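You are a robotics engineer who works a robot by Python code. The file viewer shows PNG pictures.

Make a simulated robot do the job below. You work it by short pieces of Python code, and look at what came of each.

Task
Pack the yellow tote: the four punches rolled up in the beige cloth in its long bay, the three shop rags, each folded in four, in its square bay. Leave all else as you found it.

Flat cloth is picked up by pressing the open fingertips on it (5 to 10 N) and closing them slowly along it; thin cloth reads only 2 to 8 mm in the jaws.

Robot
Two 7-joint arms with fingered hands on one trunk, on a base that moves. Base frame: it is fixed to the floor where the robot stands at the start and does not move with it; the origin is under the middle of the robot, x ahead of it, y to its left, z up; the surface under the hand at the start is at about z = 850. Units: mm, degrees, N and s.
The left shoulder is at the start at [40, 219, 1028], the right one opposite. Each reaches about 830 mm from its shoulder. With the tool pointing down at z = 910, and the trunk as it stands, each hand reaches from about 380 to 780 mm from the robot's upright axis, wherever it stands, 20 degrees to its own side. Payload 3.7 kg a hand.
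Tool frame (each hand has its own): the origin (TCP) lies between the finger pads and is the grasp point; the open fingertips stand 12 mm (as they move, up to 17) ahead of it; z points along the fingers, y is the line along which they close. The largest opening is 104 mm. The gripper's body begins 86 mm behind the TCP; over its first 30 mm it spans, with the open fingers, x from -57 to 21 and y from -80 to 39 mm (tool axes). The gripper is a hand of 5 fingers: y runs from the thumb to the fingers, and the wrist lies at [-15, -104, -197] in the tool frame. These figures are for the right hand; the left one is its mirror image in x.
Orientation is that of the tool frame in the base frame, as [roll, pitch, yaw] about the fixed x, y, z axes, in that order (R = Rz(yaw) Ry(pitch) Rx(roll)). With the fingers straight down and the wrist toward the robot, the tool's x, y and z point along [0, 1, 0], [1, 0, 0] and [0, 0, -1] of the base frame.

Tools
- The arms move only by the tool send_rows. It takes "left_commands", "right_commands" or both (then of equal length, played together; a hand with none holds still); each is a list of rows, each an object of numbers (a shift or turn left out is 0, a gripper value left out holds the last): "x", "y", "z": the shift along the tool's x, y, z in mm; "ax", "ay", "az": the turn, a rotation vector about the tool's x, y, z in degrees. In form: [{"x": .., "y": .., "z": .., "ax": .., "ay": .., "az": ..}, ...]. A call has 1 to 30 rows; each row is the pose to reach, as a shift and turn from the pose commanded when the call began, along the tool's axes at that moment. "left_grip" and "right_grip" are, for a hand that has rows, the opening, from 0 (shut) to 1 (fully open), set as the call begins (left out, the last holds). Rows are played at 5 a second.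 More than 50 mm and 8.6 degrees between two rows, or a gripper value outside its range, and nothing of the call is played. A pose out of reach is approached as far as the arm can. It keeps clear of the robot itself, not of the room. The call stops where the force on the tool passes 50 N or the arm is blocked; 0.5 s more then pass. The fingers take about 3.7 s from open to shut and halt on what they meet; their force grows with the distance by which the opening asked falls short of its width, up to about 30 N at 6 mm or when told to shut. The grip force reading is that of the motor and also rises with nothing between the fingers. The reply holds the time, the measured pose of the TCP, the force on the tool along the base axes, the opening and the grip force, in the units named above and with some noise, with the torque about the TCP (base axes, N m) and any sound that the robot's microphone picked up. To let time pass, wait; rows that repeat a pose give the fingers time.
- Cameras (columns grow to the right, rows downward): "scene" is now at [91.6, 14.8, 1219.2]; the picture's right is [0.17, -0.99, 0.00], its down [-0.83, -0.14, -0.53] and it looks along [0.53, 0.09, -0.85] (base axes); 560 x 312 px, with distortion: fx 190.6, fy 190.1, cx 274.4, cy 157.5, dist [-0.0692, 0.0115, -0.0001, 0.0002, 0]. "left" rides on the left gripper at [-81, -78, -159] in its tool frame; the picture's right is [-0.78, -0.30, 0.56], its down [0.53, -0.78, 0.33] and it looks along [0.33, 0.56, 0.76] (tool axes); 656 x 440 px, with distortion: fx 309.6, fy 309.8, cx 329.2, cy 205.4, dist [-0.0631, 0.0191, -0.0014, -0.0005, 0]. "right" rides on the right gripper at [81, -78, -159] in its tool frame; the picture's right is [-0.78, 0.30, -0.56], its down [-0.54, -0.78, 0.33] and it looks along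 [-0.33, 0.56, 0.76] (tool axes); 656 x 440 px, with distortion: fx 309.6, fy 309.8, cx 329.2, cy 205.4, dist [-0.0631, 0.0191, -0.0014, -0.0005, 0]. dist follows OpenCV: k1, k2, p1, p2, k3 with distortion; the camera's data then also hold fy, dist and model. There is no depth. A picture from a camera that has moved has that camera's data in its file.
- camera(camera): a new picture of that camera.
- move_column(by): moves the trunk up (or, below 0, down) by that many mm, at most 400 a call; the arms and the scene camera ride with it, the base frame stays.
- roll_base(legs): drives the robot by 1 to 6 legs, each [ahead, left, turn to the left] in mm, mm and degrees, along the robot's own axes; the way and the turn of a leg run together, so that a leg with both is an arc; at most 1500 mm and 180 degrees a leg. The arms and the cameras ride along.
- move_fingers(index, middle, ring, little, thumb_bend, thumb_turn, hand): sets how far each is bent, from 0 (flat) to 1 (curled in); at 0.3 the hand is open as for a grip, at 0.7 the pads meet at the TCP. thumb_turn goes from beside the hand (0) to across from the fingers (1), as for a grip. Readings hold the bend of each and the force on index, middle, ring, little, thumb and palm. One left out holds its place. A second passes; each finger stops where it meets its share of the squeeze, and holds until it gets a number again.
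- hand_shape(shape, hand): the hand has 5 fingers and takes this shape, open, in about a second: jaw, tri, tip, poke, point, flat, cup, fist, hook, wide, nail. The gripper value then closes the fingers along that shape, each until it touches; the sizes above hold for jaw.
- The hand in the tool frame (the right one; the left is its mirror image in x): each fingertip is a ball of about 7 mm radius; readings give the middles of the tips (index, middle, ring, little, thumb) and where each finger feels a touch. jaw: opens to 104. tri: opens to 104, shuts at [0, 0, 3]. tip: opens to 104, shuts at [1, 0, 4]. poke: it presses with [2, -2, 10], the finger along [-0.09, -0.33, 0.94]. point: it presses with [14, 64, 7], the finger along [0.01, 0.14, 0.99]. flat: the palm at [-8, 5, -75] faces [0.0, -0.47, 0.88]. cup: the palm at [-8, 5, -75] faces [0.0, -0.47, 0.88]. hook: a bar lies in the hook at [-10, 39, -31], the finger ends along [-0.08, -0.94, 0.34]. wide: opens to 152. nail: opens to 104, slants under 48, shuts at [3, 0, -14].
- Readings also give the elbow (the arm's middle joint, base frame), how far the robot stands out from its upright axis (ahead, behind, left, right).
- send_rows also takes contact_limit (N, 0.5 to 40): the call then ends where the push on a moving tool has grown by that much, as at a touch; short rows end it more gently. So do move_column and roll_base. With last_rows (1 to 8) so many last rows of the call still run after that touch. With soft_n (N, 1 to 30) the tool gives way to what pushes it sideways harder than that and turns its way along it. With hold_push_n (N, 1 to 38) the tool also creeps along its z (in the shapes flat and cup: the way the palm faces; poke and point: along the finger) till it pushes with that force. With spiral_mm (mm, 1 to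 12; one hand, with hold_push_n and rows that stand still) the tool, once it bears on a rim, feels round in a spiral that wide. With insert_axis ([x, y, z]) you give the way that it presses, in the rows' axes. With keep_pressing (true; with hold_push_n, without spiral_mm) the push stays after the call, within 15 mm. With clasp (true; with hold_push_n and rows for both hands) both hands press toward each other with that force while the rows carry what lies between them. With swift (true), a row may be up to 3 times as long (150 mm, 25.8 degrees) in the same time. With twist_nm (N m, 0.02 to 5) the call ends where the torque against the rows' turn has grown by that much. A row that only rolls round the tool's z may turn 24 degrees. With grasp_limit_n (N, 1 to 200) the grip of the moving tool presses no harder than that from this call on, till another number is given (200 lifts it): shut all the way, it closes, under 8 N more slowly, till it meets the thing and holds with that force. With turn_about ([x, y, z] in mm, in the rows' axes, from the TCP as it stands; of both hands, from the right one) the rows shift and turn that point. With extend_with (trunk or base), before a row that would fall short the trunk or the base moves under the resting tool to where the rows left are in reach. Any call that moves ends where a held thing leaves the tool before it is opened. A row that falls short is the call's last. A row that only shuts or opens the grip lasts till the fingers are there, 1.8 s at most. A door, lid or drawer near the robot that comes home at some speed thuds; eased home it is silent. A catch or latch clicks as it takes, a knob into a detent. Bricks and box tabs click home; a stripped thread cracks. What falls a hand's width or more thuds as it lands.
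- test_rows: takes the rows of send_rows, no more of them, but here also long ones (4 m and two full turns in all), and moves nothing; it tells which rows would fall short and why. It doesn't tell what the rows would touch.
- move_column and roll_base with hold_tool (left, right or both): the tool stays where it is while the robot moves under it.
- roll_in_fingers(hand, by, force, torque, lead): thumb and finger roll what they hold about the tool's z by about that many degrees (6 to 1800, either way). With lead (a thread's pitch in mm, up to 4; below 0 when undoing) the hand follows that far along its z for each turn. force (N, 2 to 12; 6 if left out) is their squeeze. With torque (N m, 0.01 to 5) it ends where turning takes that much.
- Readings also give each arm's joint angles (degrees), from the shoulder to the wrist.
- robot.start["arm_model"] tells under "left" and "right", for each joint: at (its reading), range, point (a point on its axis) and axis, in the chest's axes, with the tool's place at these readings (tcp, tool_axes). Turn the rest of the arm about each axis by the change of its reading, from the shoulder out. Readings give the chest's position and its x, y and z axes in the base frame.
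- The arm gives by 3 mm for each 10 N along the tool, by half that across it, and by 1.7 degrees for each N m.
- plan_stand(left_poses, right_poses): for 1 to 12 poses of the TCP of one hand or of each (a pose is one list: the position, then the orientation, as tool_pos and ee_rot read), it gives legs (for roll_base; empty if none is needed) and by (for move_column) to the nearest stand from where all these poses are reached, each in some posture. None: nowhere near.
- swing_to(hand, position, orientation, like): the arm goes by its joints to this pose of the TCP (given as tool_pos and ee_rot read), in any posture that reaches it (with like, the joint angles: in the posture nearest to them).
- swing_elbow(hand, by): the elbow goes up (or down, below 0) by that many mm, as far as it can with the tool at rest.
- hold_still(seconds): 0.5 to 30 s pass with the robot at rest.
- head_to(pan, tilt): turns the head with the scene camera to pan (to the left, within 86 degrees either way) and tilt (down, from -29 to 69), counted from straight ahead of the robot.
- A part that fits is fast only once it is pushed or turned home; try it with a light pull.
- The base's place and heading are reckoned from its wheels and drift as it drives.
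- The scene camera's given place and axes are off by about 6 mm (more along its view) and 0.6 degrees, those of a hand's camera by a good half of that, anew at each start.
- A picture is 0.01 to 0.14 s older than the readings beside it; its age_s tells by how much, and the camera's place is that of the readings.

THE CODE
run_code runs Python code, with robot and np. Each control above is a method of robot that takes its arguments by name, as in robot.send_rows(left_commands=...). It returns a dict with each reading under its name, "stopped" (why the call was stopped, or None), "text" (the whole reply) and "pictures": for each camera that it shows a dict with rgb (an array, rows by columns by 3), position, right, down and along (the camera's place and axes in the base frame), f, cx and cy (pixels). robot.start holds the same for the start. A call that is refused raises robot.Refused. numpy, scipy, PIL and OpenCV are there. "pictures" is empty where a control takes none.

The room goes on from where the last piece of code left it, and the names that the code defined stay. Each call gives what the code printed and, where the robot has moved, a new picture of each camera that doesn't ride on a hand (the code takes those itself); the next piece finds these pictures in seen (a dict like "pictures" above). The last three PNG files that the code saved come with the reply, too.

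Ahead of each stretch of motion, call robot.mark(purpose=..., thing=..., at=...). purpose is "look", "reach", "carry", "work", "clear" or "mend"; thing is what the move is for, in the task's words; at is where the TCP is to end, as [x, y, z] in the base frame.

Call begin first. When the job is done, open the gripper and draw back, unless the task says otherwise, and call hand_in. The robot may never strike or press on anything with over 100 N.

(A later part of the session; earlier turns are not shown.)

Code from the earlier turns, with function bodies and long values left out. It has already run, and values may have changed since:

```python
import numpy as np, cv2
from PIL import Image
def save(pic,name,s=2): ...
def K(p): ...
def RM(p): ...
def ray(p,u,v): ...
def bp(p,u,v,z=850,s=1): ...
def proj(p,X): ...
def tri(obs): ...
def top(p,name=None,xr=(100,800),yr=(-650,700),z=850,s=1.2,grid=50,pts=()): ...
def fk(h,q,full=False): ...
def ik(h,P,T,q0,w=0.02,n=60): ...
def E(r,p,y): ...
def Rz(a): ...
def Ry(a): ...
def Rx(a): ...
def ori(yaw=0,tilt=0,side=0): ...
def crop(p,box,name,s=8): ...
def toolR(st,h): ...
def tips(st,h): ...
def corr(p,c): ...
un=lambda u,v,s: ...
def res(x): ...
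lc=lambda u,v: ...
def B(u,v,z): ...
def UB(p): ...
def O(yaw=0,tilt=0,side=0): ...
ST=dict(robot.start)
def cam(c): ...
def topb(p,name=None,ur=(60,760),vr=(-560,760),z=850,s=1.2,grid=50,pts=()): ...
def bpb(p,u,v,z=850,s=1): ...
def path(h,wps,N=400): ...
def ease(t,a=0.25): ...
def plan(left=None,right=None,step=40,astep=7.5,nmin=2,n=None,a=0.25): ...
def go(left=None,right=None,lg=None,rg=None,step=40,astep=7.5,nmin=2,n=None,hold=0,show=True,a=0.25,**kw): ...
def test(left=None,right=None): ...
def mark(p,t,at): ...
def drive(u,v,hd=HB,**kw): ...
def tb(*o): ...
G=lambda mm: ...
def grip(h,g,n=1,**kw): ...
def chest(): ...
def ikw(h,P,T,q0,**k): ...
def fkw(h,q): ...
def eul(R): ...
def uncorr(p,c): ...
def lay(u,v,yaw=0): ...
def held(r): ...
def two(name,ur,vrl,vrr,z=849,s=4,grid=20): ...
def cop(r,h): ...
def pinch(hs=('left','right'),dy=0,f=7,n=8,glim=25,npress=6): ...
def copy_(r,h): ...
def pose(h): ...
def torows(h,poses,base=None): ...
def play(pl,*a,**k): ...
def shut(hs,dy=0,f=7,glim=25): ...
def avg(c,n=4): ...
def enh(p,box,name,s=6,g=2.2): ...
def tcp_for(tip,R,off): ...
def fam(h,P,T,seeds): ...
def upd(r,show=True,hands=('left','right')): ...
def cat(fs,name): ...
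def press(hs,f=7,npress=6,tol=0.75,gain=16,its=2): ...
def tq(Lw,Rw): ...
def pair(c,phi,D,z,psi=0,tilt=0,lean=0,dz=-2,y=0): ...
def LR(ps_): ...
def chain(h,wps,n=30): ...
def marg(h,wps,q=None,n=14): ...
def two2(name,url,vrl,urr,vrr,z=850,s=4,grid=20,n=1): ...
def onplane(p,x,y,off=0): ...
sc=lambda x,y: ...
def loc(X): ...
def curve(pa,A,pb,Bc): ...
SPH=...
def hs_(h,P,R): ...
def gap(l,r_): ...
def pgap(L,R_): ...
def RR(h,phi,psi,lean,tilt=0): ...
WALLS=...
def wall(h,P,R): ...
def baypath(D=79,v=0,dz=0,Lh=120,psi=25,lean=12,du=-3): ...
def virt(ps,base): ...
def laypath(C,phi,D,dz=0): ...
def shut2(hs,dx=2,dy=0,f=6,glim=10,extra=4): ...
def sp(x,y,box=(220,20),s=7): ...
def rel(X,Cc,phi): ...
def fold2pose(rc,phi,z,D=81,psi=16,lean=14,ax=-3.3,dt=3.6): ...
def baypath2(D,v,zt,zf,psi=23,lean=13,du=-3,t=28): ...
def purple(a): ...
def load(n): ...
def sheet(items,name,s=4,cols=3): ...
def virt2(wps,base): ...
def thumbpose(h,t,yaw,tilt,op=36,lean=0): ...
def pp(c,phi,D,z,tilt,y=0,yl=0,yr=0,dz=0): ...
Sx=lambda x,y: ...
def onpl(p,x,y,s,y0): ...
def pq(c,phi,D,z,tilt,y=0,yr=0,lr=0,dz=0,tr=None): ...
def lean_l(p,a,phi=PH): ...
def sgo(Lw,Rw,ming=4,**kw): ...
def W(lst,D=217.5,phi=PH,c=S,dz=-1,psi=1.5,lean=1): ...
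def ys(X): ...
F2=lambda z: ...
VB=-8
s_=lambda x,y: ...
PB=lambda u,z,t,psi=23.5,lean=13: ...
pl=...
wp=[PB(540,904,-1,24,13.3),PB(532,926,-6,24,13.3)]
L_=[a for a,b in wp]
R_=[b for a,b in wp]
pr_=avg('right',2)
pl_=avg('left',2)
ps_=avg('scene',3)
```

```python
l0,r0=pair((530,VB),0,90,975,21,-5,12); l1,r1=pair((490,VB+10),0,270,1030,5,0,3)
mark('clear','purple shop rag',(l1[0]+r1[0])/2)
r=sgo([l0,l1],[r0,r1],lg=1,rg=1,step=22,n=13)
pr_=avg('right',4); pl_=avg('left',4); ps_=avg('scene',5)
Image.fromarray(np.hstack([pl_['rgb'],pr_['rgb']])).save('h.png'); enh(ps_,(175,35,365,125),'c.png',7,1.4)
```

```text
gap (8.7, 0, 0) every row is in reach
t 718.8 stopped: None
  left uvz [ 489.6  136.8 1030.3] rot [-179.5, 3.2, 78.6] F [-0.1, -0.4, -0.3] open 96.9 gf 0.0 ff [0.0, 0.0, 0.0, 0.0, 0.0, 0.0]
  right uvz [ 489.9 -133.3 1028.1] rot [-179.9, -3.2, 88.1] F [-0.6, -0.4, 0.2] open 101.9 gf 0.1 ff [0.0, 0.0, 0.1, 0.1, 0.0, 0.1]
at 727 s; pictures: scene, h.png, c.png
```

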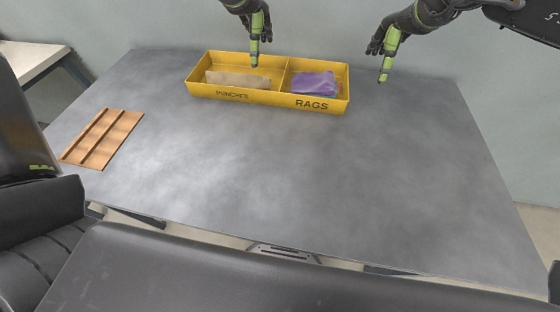

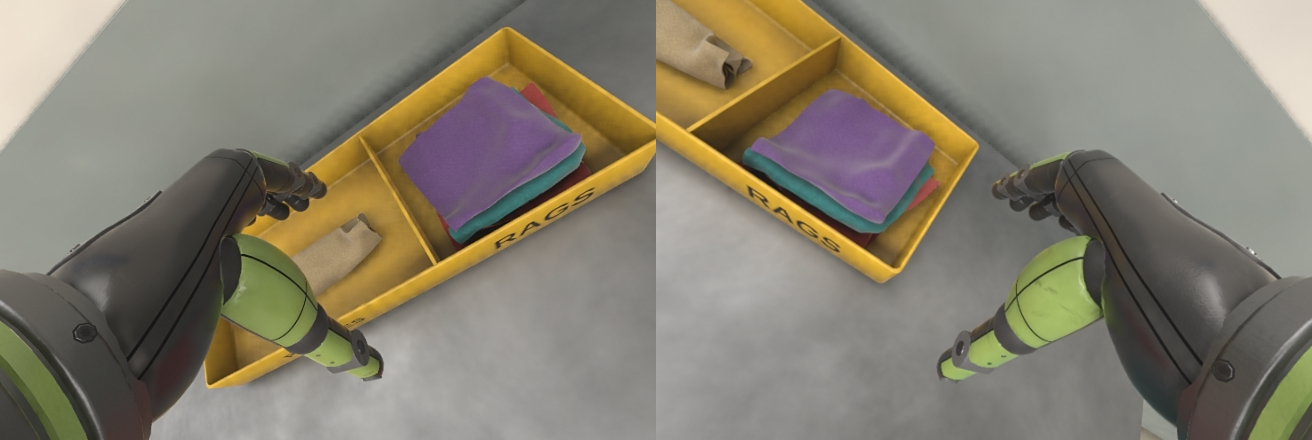

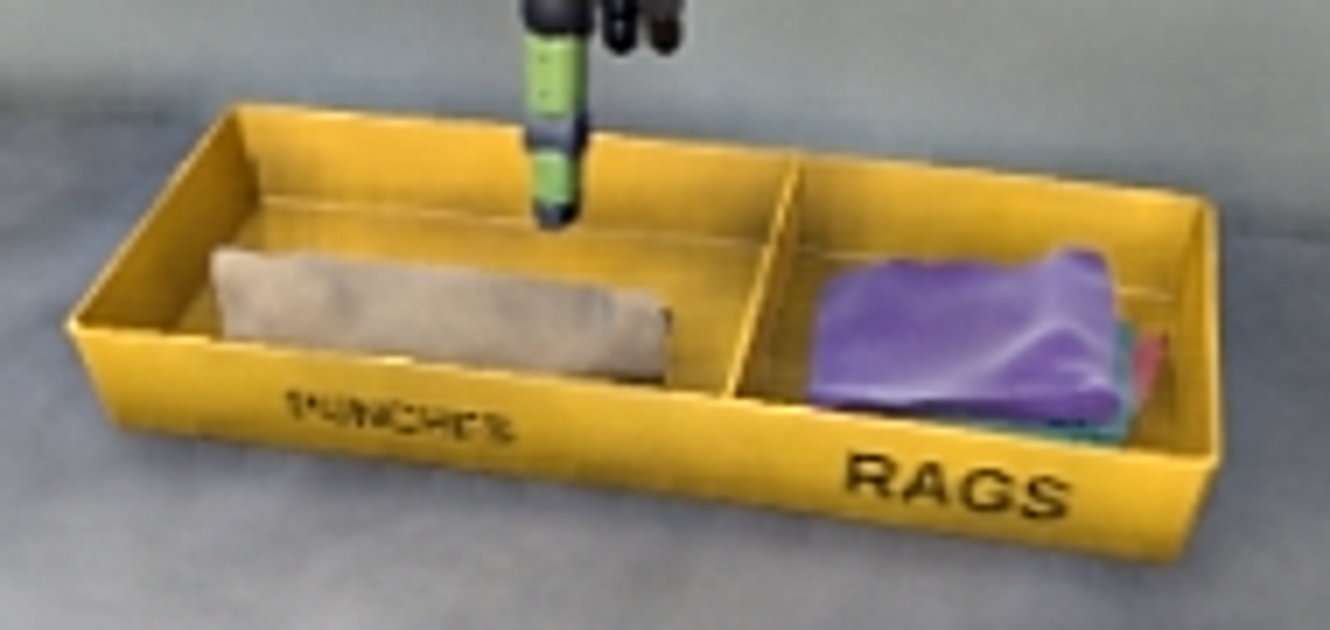

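```python
enh(pl_,(380,50,620,270),'a.png',4,1.8); enh(pr_,(60,60,320,270),'b.png',4,1.8)
topb(pl_,'t.png',ur=(460,720),vr=(-140,140),z=885,s=3,grid=20)
```

```text
at 727 s; pictures: a.png, b.png, t.png
```

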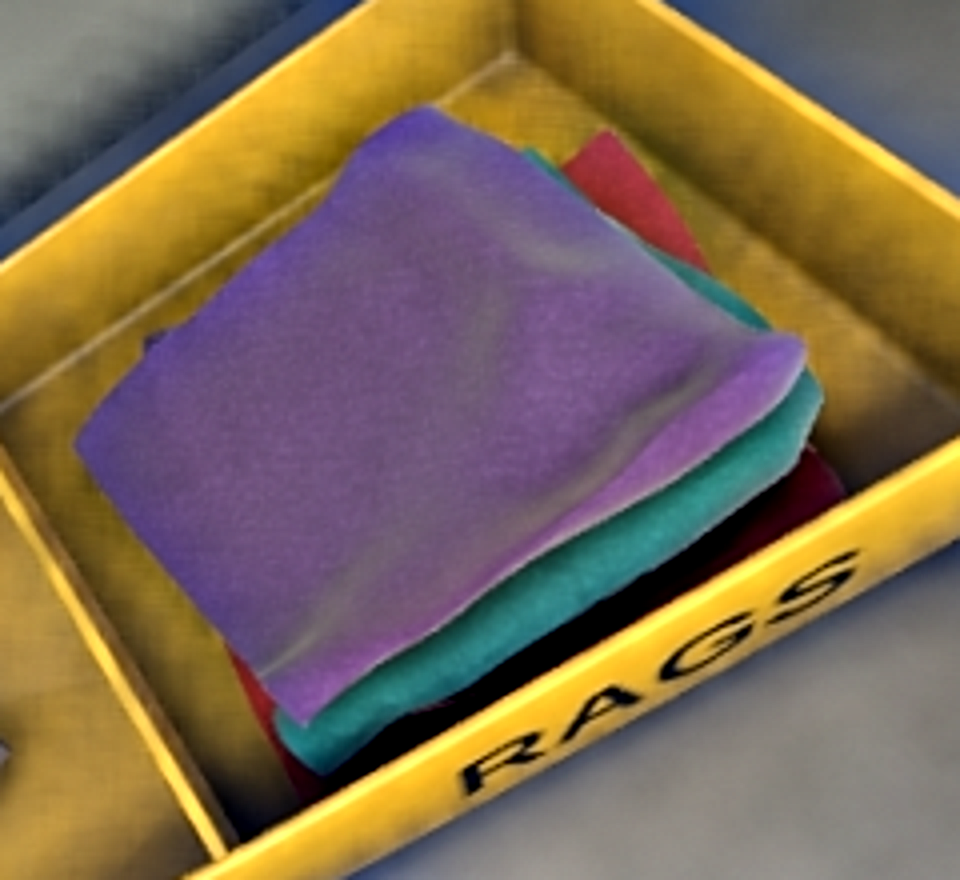

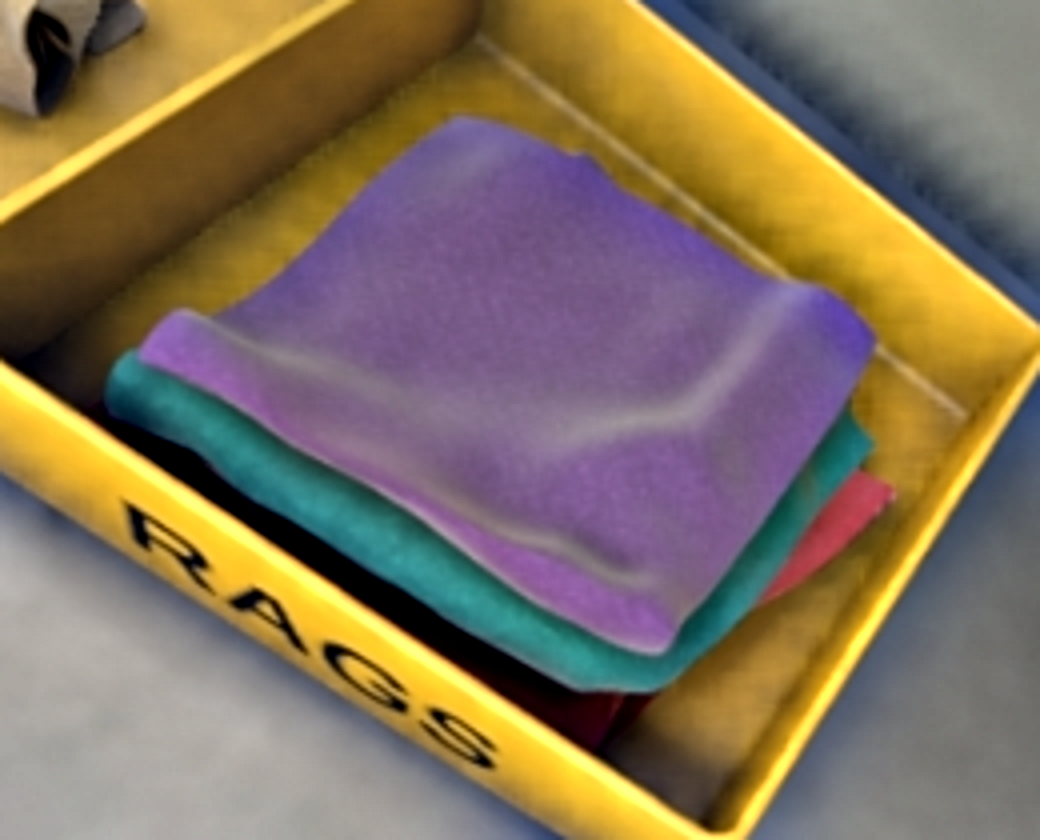

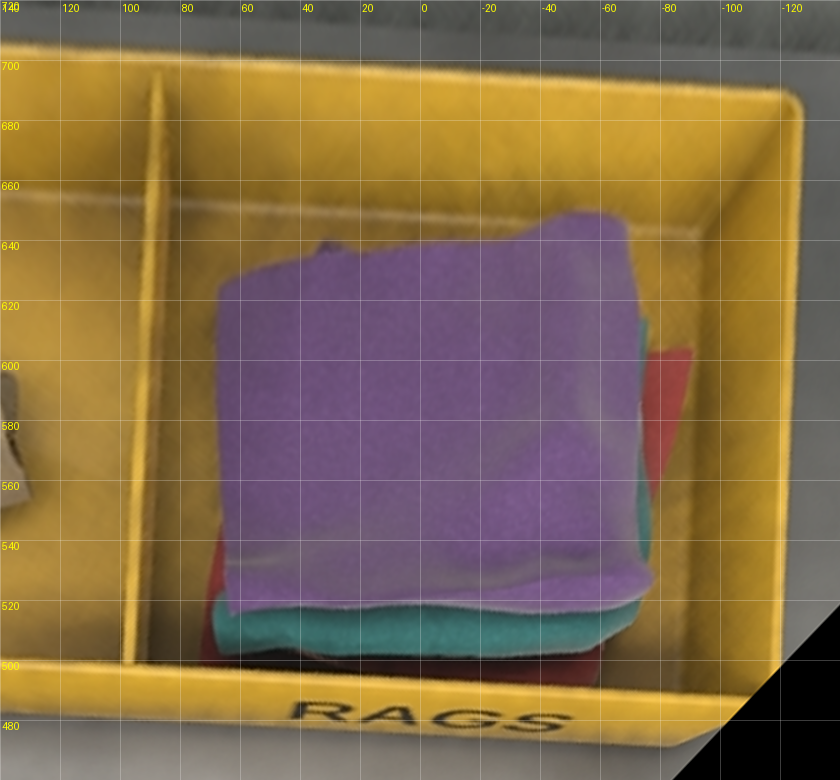

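```python
a_=lambda x,y:(pl_,380+x/4,50+y/4,1); b_=lambda x,y:(pr_,60+x/4,60+y/4,1)
print('near L',tb(a_(305,725),b_(140,355)),'ridge L',tb(a_(275,685),b_(182,312)))
print('near R',tb(a_(805,355),b_(665,648)))
print('far R',tb(a_(430,105),b_(875,340)),'far L',tb(a_(75,442),b_(455,117)))
print('rim far right',tb((pl_,508,27,1),(pr_,323,145,1)),'divider near',tb((pl_,437,265,1),(pr_,32,131,1)))
p0=robot.start['pictures']['scene']
topb(p0,'a.png',ur=(80,780),vr=(-560,780),z=855,s=0.8); topb(ps_,'b.png',ur=(80,780),vr=(-560,780),z=855,s=0.8)
Image.fromarray(np.vstack([np.asarray(Image.open('a.png').convert('RGB')),np.asarray(Image.open('b.png').convert('RGB'))])).save('c.png')
Image.fromarray(p0['rgb']).resize((1120,624),Image.BICUBIC).save('d.png')
```

```text
near L (array([516.4,  62.5, 891.3]), [3.7, 3.7]) ridge L (array([528.4,  62.4, 894.8]), [4.3, 4.3])
near R (array([521.5, -68.3, 903.3]), [5.5, 5.5])
far R (array([641.6, -65.2, 897.3]), [5.3, 5.3]) far L (array([633.4,  65.6, 876.7]), [2.9, 2.9])
rim far right (array([ 658.2, -105.4,  924.2]), [6.9, 6.9]) divider near (array([493. ,  94.1, 910.2]), [3.4, 3.4])
at 727 s; pictures: b.png, c.png, d.png
```

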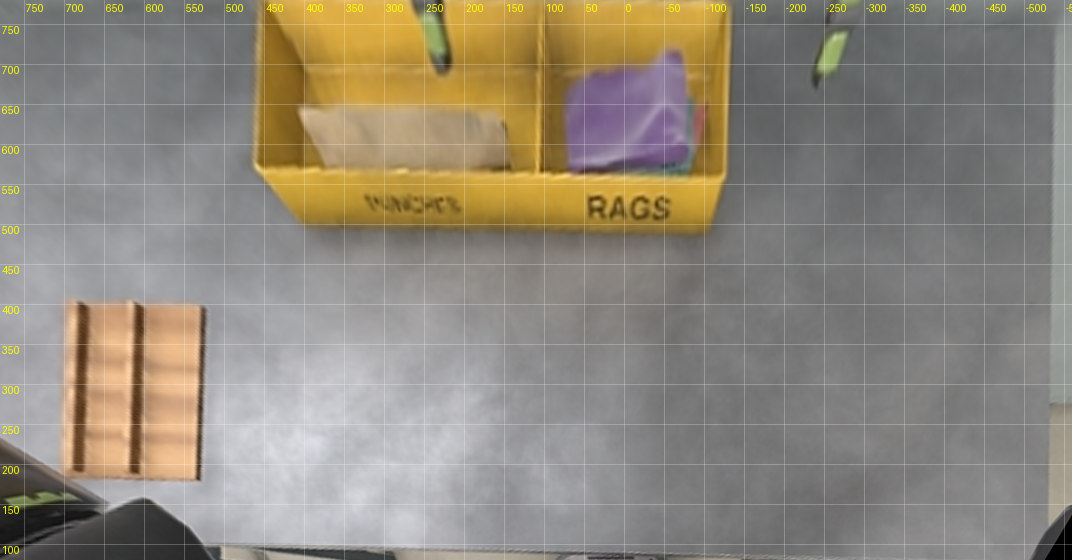

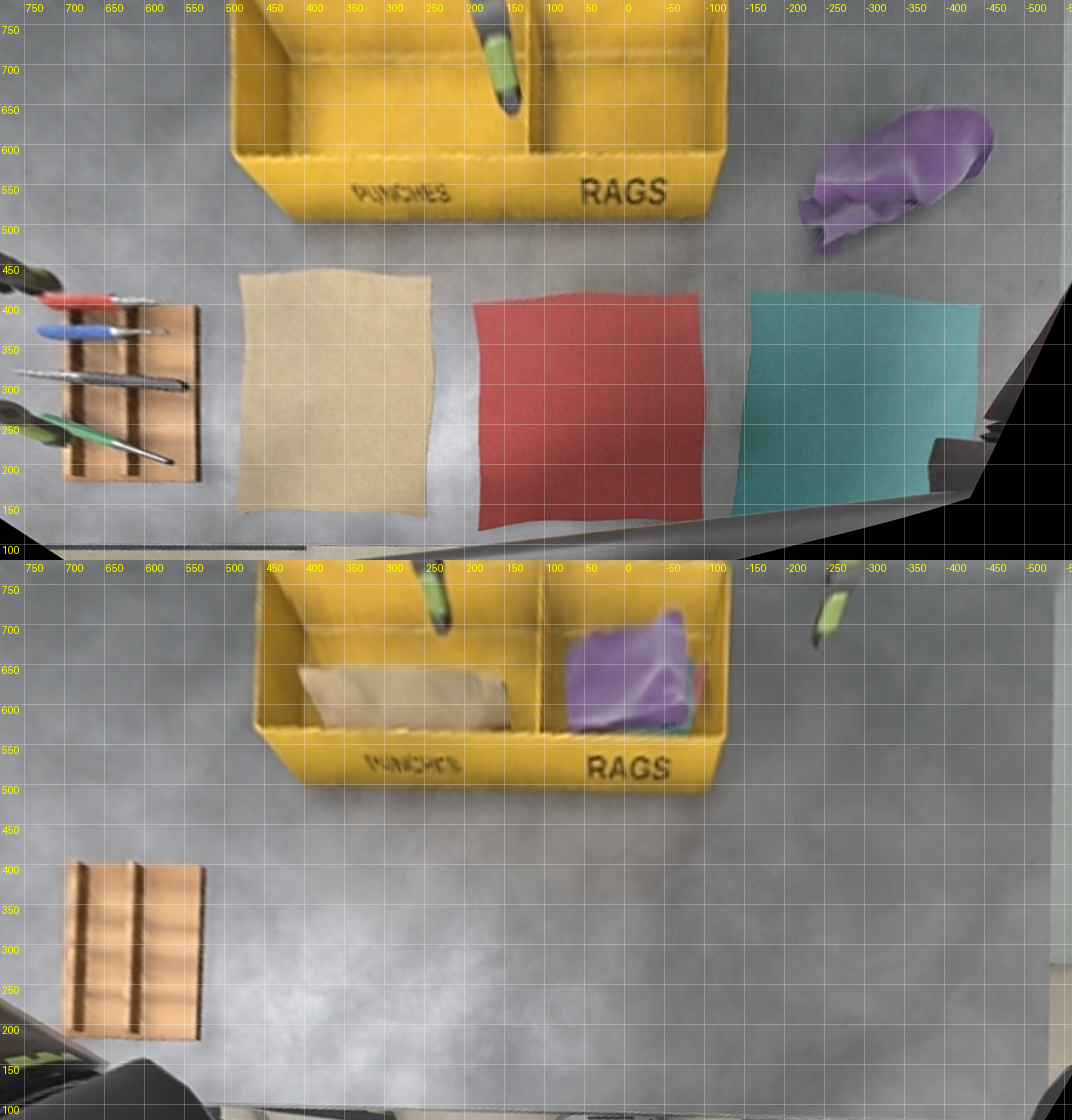

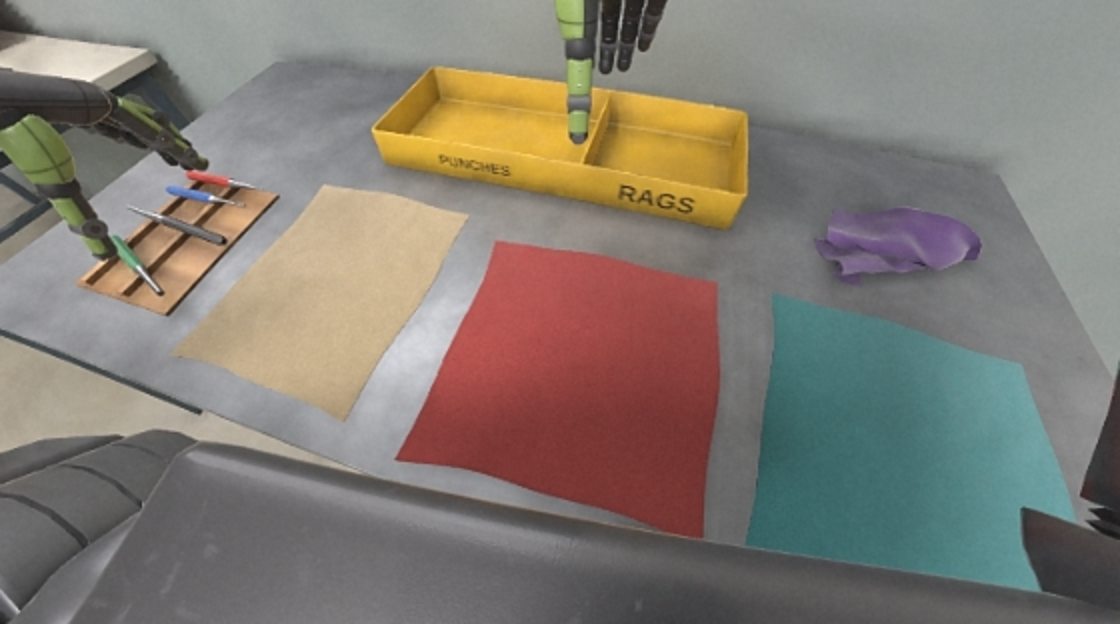

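```python
l1,r1=pair((405,VB+10),0,310,1045,3,0,2)
mark('clear','yellow tote',(l1[0]+r1[0])/2)
r=sgo([l1],[r1],lg=1,rg=1,step=22)
pr_=avg('right',3); pl_=avg('left',3); ps_=avg('scene',4)
Image.fromarray(np.hstack([pl_['rgb'],pr_['rgb']])).save('h.png'); enh(ps_,(175,35,365,125),'c.png',7,1.4)
```

```text
gap (88.5, 0, 0) every row is in reach
t 729.3 stopped: None
  left uvz [ 405.4  157.5 1044.3] rot [179.9, 1.9, 80.1] F [-0.3, -0.3, -0.3] open 96.9 gf 0.0 ff [0.0, 0.0, 0.0, 0.1, 0.1, 0.0]
  right uvz [ 405.5 -152.5 1042.2] rot [-179.8, -1.8, 86.5] F [-0.5, -0.7, 0.2] open 101.9 gf 0.1 ff [0.0, 0.1, 0.1, 0.0, 0.1, 0.1]
at 736 s; pictures: scene, h.png, c.png
```

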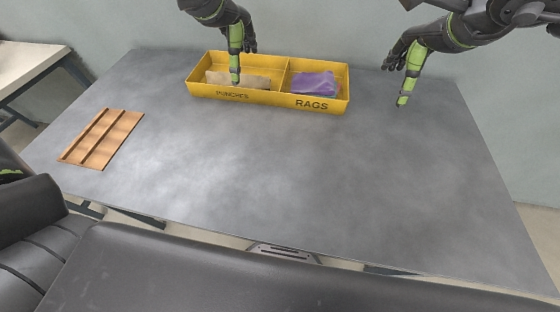

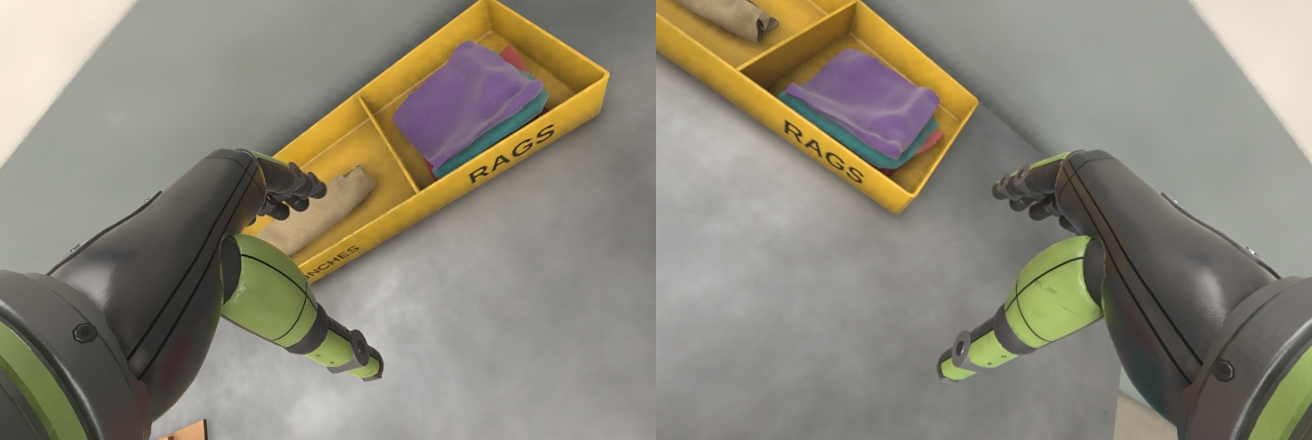

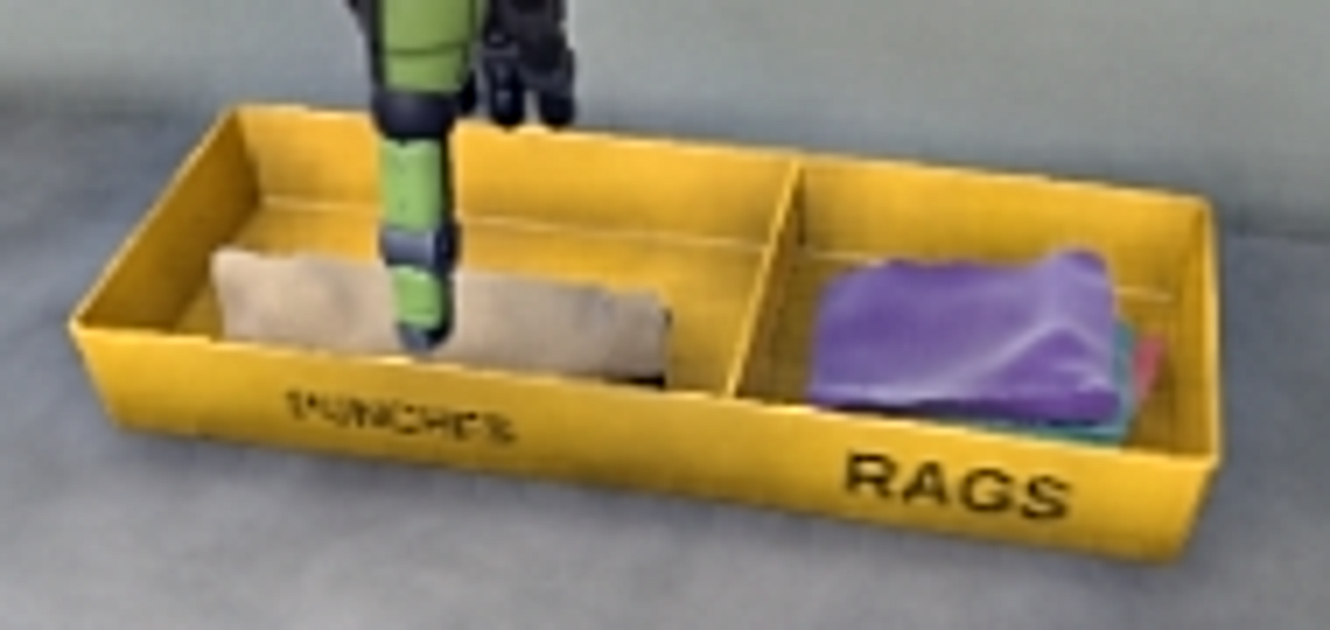

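Request:
hand_in()

```text
Handed in.
```

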